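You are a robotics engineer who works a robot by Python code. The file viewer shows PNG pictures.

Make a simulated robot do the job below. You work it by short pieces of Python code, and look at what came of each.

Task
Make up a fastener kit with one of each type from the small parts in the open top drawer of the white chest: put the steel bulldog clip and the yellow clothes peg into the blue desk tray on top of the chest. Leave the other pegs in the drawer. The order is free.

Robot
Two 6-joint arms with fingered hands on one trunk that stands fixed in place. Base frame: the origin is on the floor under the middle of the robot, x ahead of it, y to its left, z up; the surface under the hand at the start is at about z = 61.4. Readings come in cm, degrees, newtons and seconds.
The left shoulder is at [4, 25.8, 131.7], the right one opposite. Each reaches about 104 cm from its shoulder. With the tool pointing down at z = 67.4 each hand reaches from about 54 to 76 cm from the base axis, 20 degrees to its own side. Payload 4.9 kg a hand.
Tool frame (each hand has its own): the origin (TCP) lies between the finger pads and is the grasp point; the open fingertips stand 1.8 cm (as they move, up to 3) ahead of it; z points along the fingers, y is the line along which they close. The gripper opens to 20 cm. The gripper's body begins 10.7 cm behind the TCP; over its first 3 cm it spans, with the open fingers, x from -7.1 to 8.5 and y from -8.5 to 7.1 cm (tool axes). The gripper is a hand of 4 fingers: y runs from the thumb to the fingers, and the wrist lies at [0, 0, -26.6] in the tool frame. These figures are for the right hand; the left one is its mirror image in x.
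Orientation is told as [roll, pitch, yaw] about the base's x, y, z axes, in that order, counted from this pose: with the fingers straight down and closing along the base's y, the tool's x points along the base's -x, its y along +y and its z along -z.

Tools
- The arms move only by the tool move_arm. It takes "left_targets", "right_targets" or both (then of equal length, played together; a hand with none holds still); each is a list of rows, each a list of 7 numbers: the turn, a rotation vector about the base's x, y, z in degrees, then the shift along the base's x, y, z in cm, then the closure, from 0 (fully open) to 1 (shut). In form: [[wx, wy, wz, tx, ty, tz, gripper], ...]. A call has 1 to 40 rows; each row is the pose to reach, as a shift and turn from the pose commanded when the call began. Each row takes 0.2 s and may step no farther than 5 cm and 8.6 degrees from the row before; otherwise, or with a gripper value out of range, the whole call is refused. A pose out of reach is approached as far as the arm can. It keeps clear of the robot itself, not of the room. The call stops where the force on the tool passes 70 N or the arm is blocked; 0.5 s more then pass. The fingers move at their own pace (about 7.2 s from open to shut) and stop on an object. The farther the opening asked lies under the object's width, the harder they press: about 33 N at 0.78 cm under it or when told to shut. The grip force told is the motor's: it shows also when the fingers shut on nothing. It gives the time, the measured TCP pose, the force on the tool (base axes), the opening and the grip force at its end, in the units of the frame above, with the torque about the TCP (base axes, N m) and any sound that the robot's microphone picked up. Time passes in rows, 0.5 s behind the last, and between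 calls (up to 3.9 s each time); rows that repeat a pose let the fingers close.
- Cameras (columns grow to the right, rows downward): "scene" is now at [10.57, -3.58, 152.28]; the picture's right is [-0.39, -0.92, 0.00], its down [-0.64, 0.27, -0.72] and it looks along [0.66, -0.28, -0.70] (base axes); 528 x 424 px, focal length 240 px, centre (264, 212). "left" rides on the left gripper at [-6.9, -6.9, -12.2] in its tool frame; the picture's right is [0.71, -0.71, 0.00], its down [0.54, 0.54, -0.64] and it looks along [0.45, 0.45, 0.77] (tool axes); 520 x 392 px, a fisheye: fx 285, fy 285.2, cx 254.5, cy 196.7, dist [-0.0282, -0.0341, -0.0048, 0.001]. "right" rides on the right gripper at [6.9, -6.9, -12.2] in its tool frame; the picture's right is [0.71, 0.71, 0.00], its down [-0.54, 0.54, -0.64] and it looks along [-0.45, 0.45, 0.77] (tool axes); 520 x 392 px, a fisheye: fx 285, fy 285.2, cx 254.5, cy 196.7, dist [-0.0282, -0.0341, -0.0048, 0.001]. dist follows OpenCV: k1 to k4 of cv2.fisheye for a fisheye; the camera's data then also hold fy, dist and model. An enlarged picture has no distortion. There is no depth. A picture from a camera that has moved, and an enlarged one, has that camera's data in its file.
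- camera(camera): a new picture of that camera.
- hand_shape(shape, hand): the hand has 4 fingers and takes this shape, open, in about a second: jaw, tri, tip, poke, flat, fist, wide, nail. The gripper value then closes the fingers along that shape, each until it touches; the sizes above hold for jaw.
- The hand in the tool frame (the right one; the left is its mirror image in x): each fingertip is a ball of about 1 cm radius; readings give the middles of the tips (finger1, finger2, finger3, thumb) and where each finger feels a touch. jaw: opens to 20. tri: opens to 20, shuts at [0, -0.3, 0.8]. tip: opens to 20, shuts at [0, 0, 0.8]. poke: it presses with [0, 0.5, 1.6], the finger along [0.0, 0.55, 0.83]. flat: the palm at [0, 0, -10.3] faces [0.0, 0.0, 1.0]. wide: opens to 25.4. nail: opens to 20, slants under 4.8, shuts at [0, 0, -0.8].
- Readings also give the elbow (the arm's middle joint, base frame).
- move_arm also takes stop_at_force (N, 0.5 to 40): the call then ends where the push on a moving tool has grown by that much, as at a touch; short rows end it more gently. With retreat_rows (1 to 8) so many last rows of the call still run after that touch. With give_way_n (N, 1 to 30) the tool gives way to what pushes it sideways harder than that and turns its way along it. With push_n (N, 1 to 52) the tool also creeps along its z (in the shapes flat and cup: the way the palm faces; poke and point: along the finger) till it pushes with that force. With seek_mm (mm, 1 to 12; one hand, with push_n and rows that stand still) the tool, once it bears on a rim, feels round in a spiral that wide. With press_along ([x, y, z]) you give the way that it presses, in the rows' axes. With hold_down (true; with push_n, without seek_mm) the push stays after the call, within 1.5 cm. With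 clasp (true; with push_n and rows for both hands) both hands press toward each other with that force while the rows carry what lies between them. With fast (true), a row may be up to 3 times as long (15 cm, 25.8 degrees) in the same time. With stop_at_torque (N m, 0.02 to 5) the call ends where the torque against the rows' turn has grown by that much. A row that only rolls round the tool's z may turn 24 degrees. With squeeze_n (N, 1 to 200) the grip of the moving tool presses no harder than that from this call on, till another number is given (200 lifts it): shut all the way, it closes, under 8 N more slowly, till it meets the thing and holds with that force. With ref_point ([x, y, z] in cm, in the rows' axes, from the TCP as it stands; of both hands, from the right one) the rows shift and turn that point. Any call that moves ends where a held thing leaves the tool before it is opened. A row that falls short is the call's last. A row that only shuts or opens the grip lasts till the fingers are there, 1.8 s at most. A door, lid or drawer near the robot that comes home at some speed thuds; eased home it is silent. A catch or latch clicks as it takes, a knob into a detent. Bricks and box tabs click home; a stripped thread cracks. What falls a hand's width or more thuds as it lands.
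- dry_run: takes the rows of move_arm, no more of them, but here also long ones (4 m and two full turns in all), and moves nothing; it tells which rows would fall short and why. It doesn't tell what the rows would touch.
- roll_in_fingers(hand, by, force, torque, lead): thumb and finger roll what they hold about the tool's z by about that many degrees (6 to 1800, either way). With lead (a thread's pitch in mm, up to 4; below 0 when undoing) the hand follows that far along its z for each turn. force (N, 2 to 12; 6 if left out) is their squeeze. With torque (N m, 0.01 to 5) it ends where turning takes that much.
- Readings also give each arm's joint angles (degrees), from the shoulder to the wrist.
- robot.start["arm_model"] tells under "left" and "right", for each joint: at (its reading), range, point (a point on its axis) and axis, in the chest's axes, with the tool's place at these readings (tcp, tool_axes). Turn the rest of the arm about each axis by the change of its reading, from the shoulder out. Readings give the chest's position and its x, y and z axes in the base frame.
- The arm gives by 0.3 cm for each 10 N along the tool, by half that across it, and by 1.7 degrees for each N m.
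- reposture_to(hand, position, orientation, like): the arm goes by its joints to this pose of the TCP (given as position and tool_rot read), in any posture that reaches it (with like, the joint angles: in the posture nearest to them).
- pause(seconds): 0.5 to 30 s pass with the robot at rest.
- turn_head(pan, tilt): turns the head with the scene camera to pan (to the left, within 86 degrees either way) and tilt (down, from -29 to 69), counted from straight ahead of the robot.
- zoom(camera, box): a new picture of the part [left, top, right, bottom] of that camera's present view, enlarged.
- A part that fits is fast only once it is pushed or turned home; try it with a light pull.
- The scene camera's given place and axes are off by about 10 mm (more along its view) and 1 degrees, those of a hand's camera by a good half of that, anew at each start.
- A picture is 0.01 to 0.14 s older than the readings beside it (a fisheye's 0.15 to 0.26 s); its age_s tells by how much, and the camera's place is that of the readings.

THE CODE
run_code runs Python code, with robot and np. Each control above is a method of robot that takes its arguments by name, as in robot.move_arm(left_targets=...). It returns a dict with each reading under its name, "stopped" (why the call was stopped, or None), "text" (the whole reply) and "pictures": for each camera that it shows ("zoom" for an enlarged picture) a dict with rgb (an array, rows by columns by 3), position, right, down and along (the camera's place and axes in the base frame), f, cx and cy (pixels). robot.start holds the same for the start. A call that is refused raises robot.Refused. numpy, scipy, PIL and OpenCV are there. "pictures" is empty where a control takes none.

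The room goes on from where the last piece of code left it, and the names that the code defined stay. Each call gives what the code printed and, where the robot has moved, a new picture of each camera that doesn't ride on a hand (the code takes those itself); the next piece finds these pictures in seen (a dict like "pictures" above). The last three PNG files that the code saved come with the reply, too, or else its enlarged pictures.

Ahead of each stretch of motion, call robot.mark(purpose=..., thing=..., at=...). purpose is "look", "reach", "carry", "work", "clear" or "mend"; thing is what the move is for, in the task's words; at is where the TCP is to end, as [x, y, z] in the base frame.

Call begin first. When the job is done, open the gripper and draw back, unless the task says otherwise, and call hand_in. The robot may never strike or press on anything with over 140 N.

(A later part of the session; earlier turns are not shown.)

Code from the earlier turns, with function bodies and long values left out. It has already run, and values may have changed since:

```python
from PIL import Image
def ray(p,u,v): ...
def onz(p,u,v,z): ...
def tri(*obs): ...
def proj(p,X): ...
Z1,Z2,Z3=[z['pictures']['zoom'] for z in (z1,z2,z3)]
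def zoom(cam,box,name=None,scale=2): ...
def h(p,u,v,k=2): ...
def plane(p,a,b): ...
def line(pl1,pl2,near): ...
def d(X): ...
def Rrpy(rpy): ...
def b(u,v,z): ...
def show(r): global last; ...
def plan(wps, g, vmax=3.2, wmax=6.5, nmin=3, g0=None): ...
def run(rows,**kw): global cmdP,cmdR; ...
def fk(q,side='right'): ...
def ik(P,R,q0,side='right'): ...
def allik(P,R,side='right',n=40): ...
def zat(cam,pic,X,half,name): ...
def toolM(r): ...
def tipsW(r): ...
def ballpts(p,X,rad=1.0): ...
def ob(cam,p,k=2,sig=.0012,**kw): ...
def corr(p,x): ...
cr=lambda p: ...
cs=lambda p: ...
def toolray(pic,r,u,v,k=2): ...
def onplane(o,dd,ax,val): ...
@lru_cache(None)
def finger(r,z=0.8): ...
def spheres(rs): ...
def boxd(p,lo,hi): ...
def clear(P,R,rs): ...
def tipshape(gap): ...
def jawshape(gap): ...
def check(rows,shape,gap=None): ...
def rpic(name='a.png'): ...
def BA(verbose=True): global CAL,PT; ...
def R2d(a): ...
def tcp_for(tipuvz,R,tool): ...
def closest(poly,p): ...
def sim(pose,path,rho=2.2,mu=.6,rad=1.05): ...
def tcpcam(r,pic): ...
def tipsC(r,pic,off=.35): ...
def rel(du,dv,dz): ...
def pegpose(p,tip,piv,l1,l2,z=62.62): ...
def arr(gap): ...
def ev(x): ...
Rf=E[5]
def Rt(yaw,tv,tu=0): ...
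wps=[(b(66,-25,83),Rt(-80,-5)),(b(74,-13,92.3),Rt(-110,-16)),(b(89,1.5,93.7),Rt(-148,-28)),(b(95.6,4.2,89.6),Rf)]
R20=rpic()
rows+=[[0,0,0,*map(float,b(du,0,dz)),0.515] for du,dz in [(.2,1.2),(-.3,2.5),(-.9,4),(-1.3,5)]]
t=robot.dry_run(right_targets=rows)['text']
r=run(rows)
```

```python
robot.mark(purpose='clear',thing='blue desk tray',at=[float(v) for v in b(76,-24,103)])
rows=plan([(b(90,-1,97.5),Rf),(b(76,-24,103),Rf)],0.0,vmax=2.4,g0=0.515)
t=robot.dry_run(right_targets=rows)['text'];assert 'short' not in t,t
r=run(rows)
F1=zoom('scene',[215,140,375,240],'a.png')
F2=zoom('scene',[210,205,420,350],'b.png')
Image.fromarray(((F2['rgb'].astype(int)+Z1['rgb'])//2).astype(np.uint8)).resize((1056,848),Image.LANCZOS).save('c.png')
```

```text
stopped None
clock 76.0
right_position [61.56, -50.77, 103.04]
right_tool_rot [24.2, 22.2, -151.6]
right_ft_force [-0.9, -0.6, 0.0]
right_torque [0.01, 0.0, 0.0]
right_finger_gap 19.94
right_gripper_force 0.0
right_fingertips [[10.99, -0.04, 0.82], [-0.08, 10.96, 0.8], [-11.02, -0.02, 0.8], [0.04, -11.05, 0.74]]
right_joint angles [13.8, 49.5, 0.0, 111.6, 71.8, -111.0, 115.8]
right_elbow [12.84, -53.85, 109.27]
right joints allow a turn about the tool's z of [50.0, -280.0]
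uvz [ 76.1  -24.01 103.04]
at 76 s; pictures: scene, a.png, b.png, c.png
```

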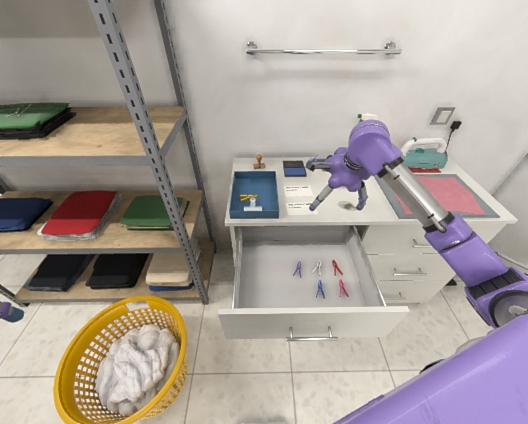

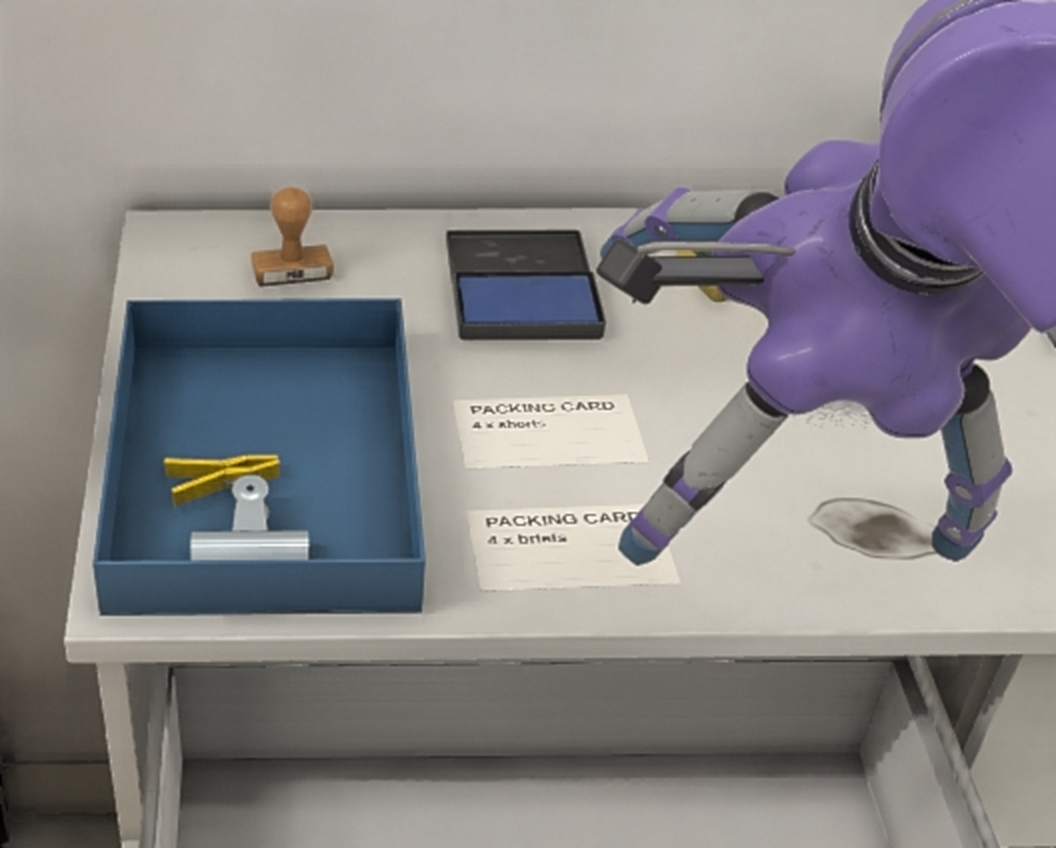

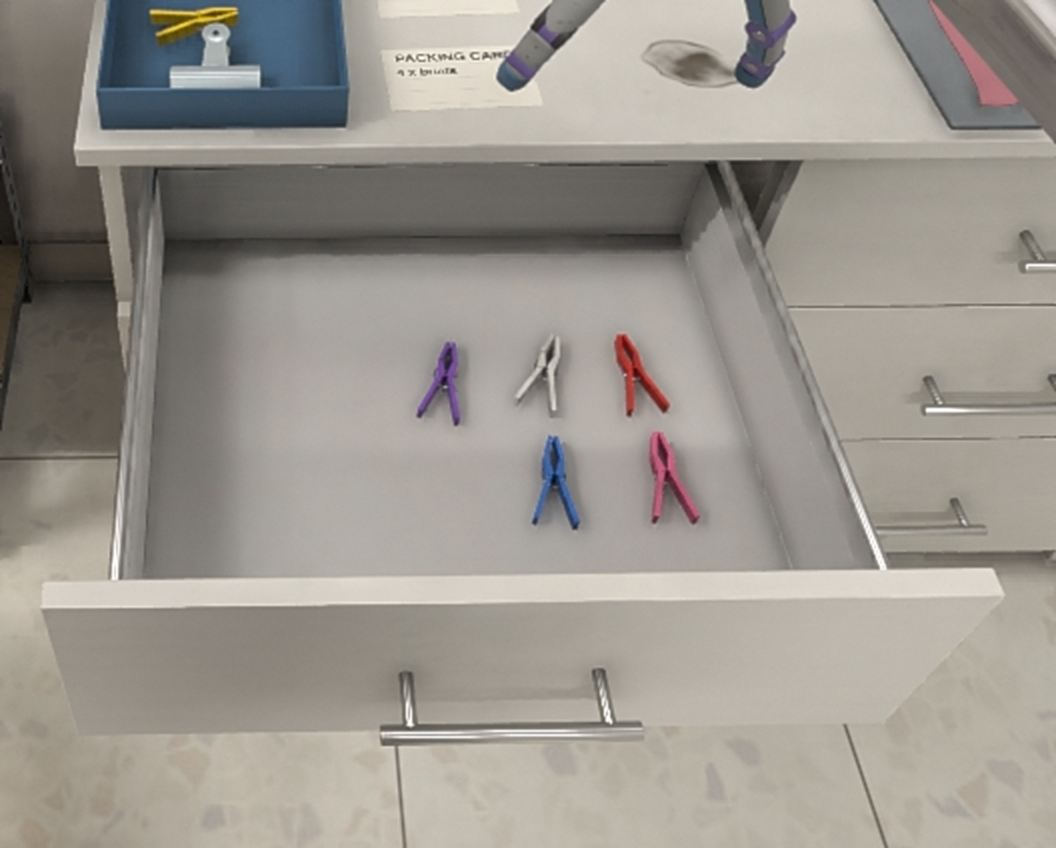

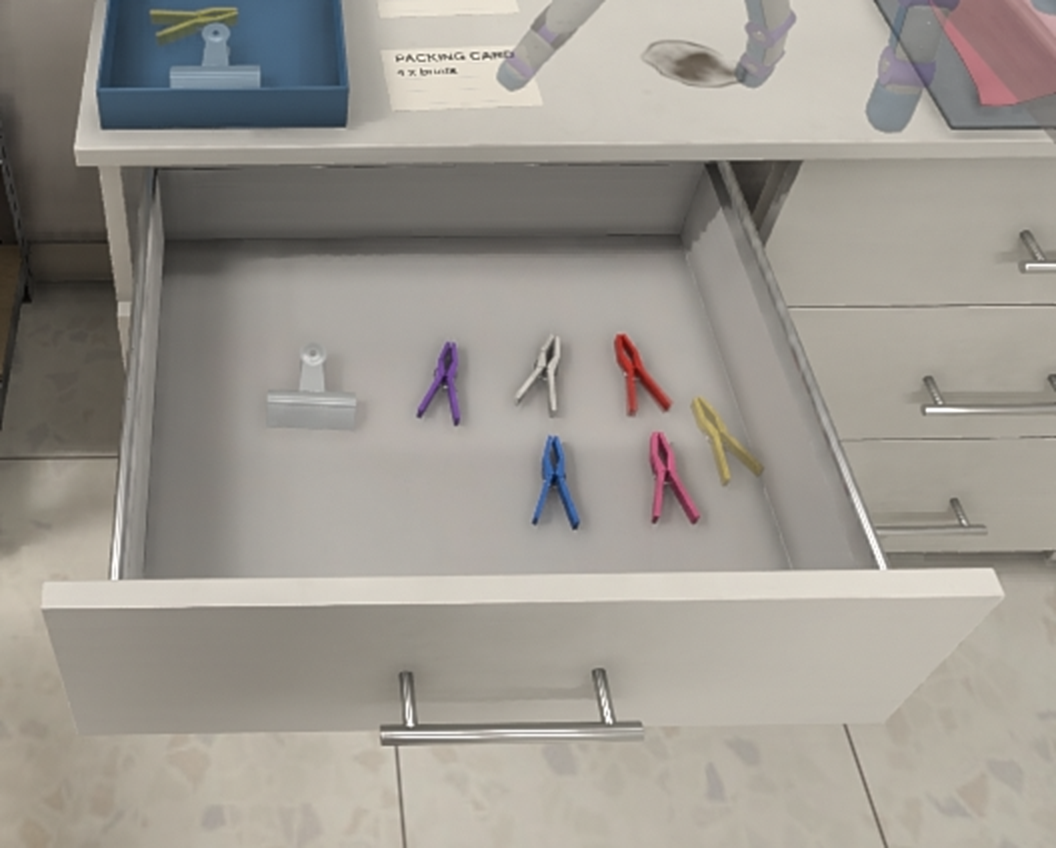

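Request:
hand_in()

```text
Handed in.
```

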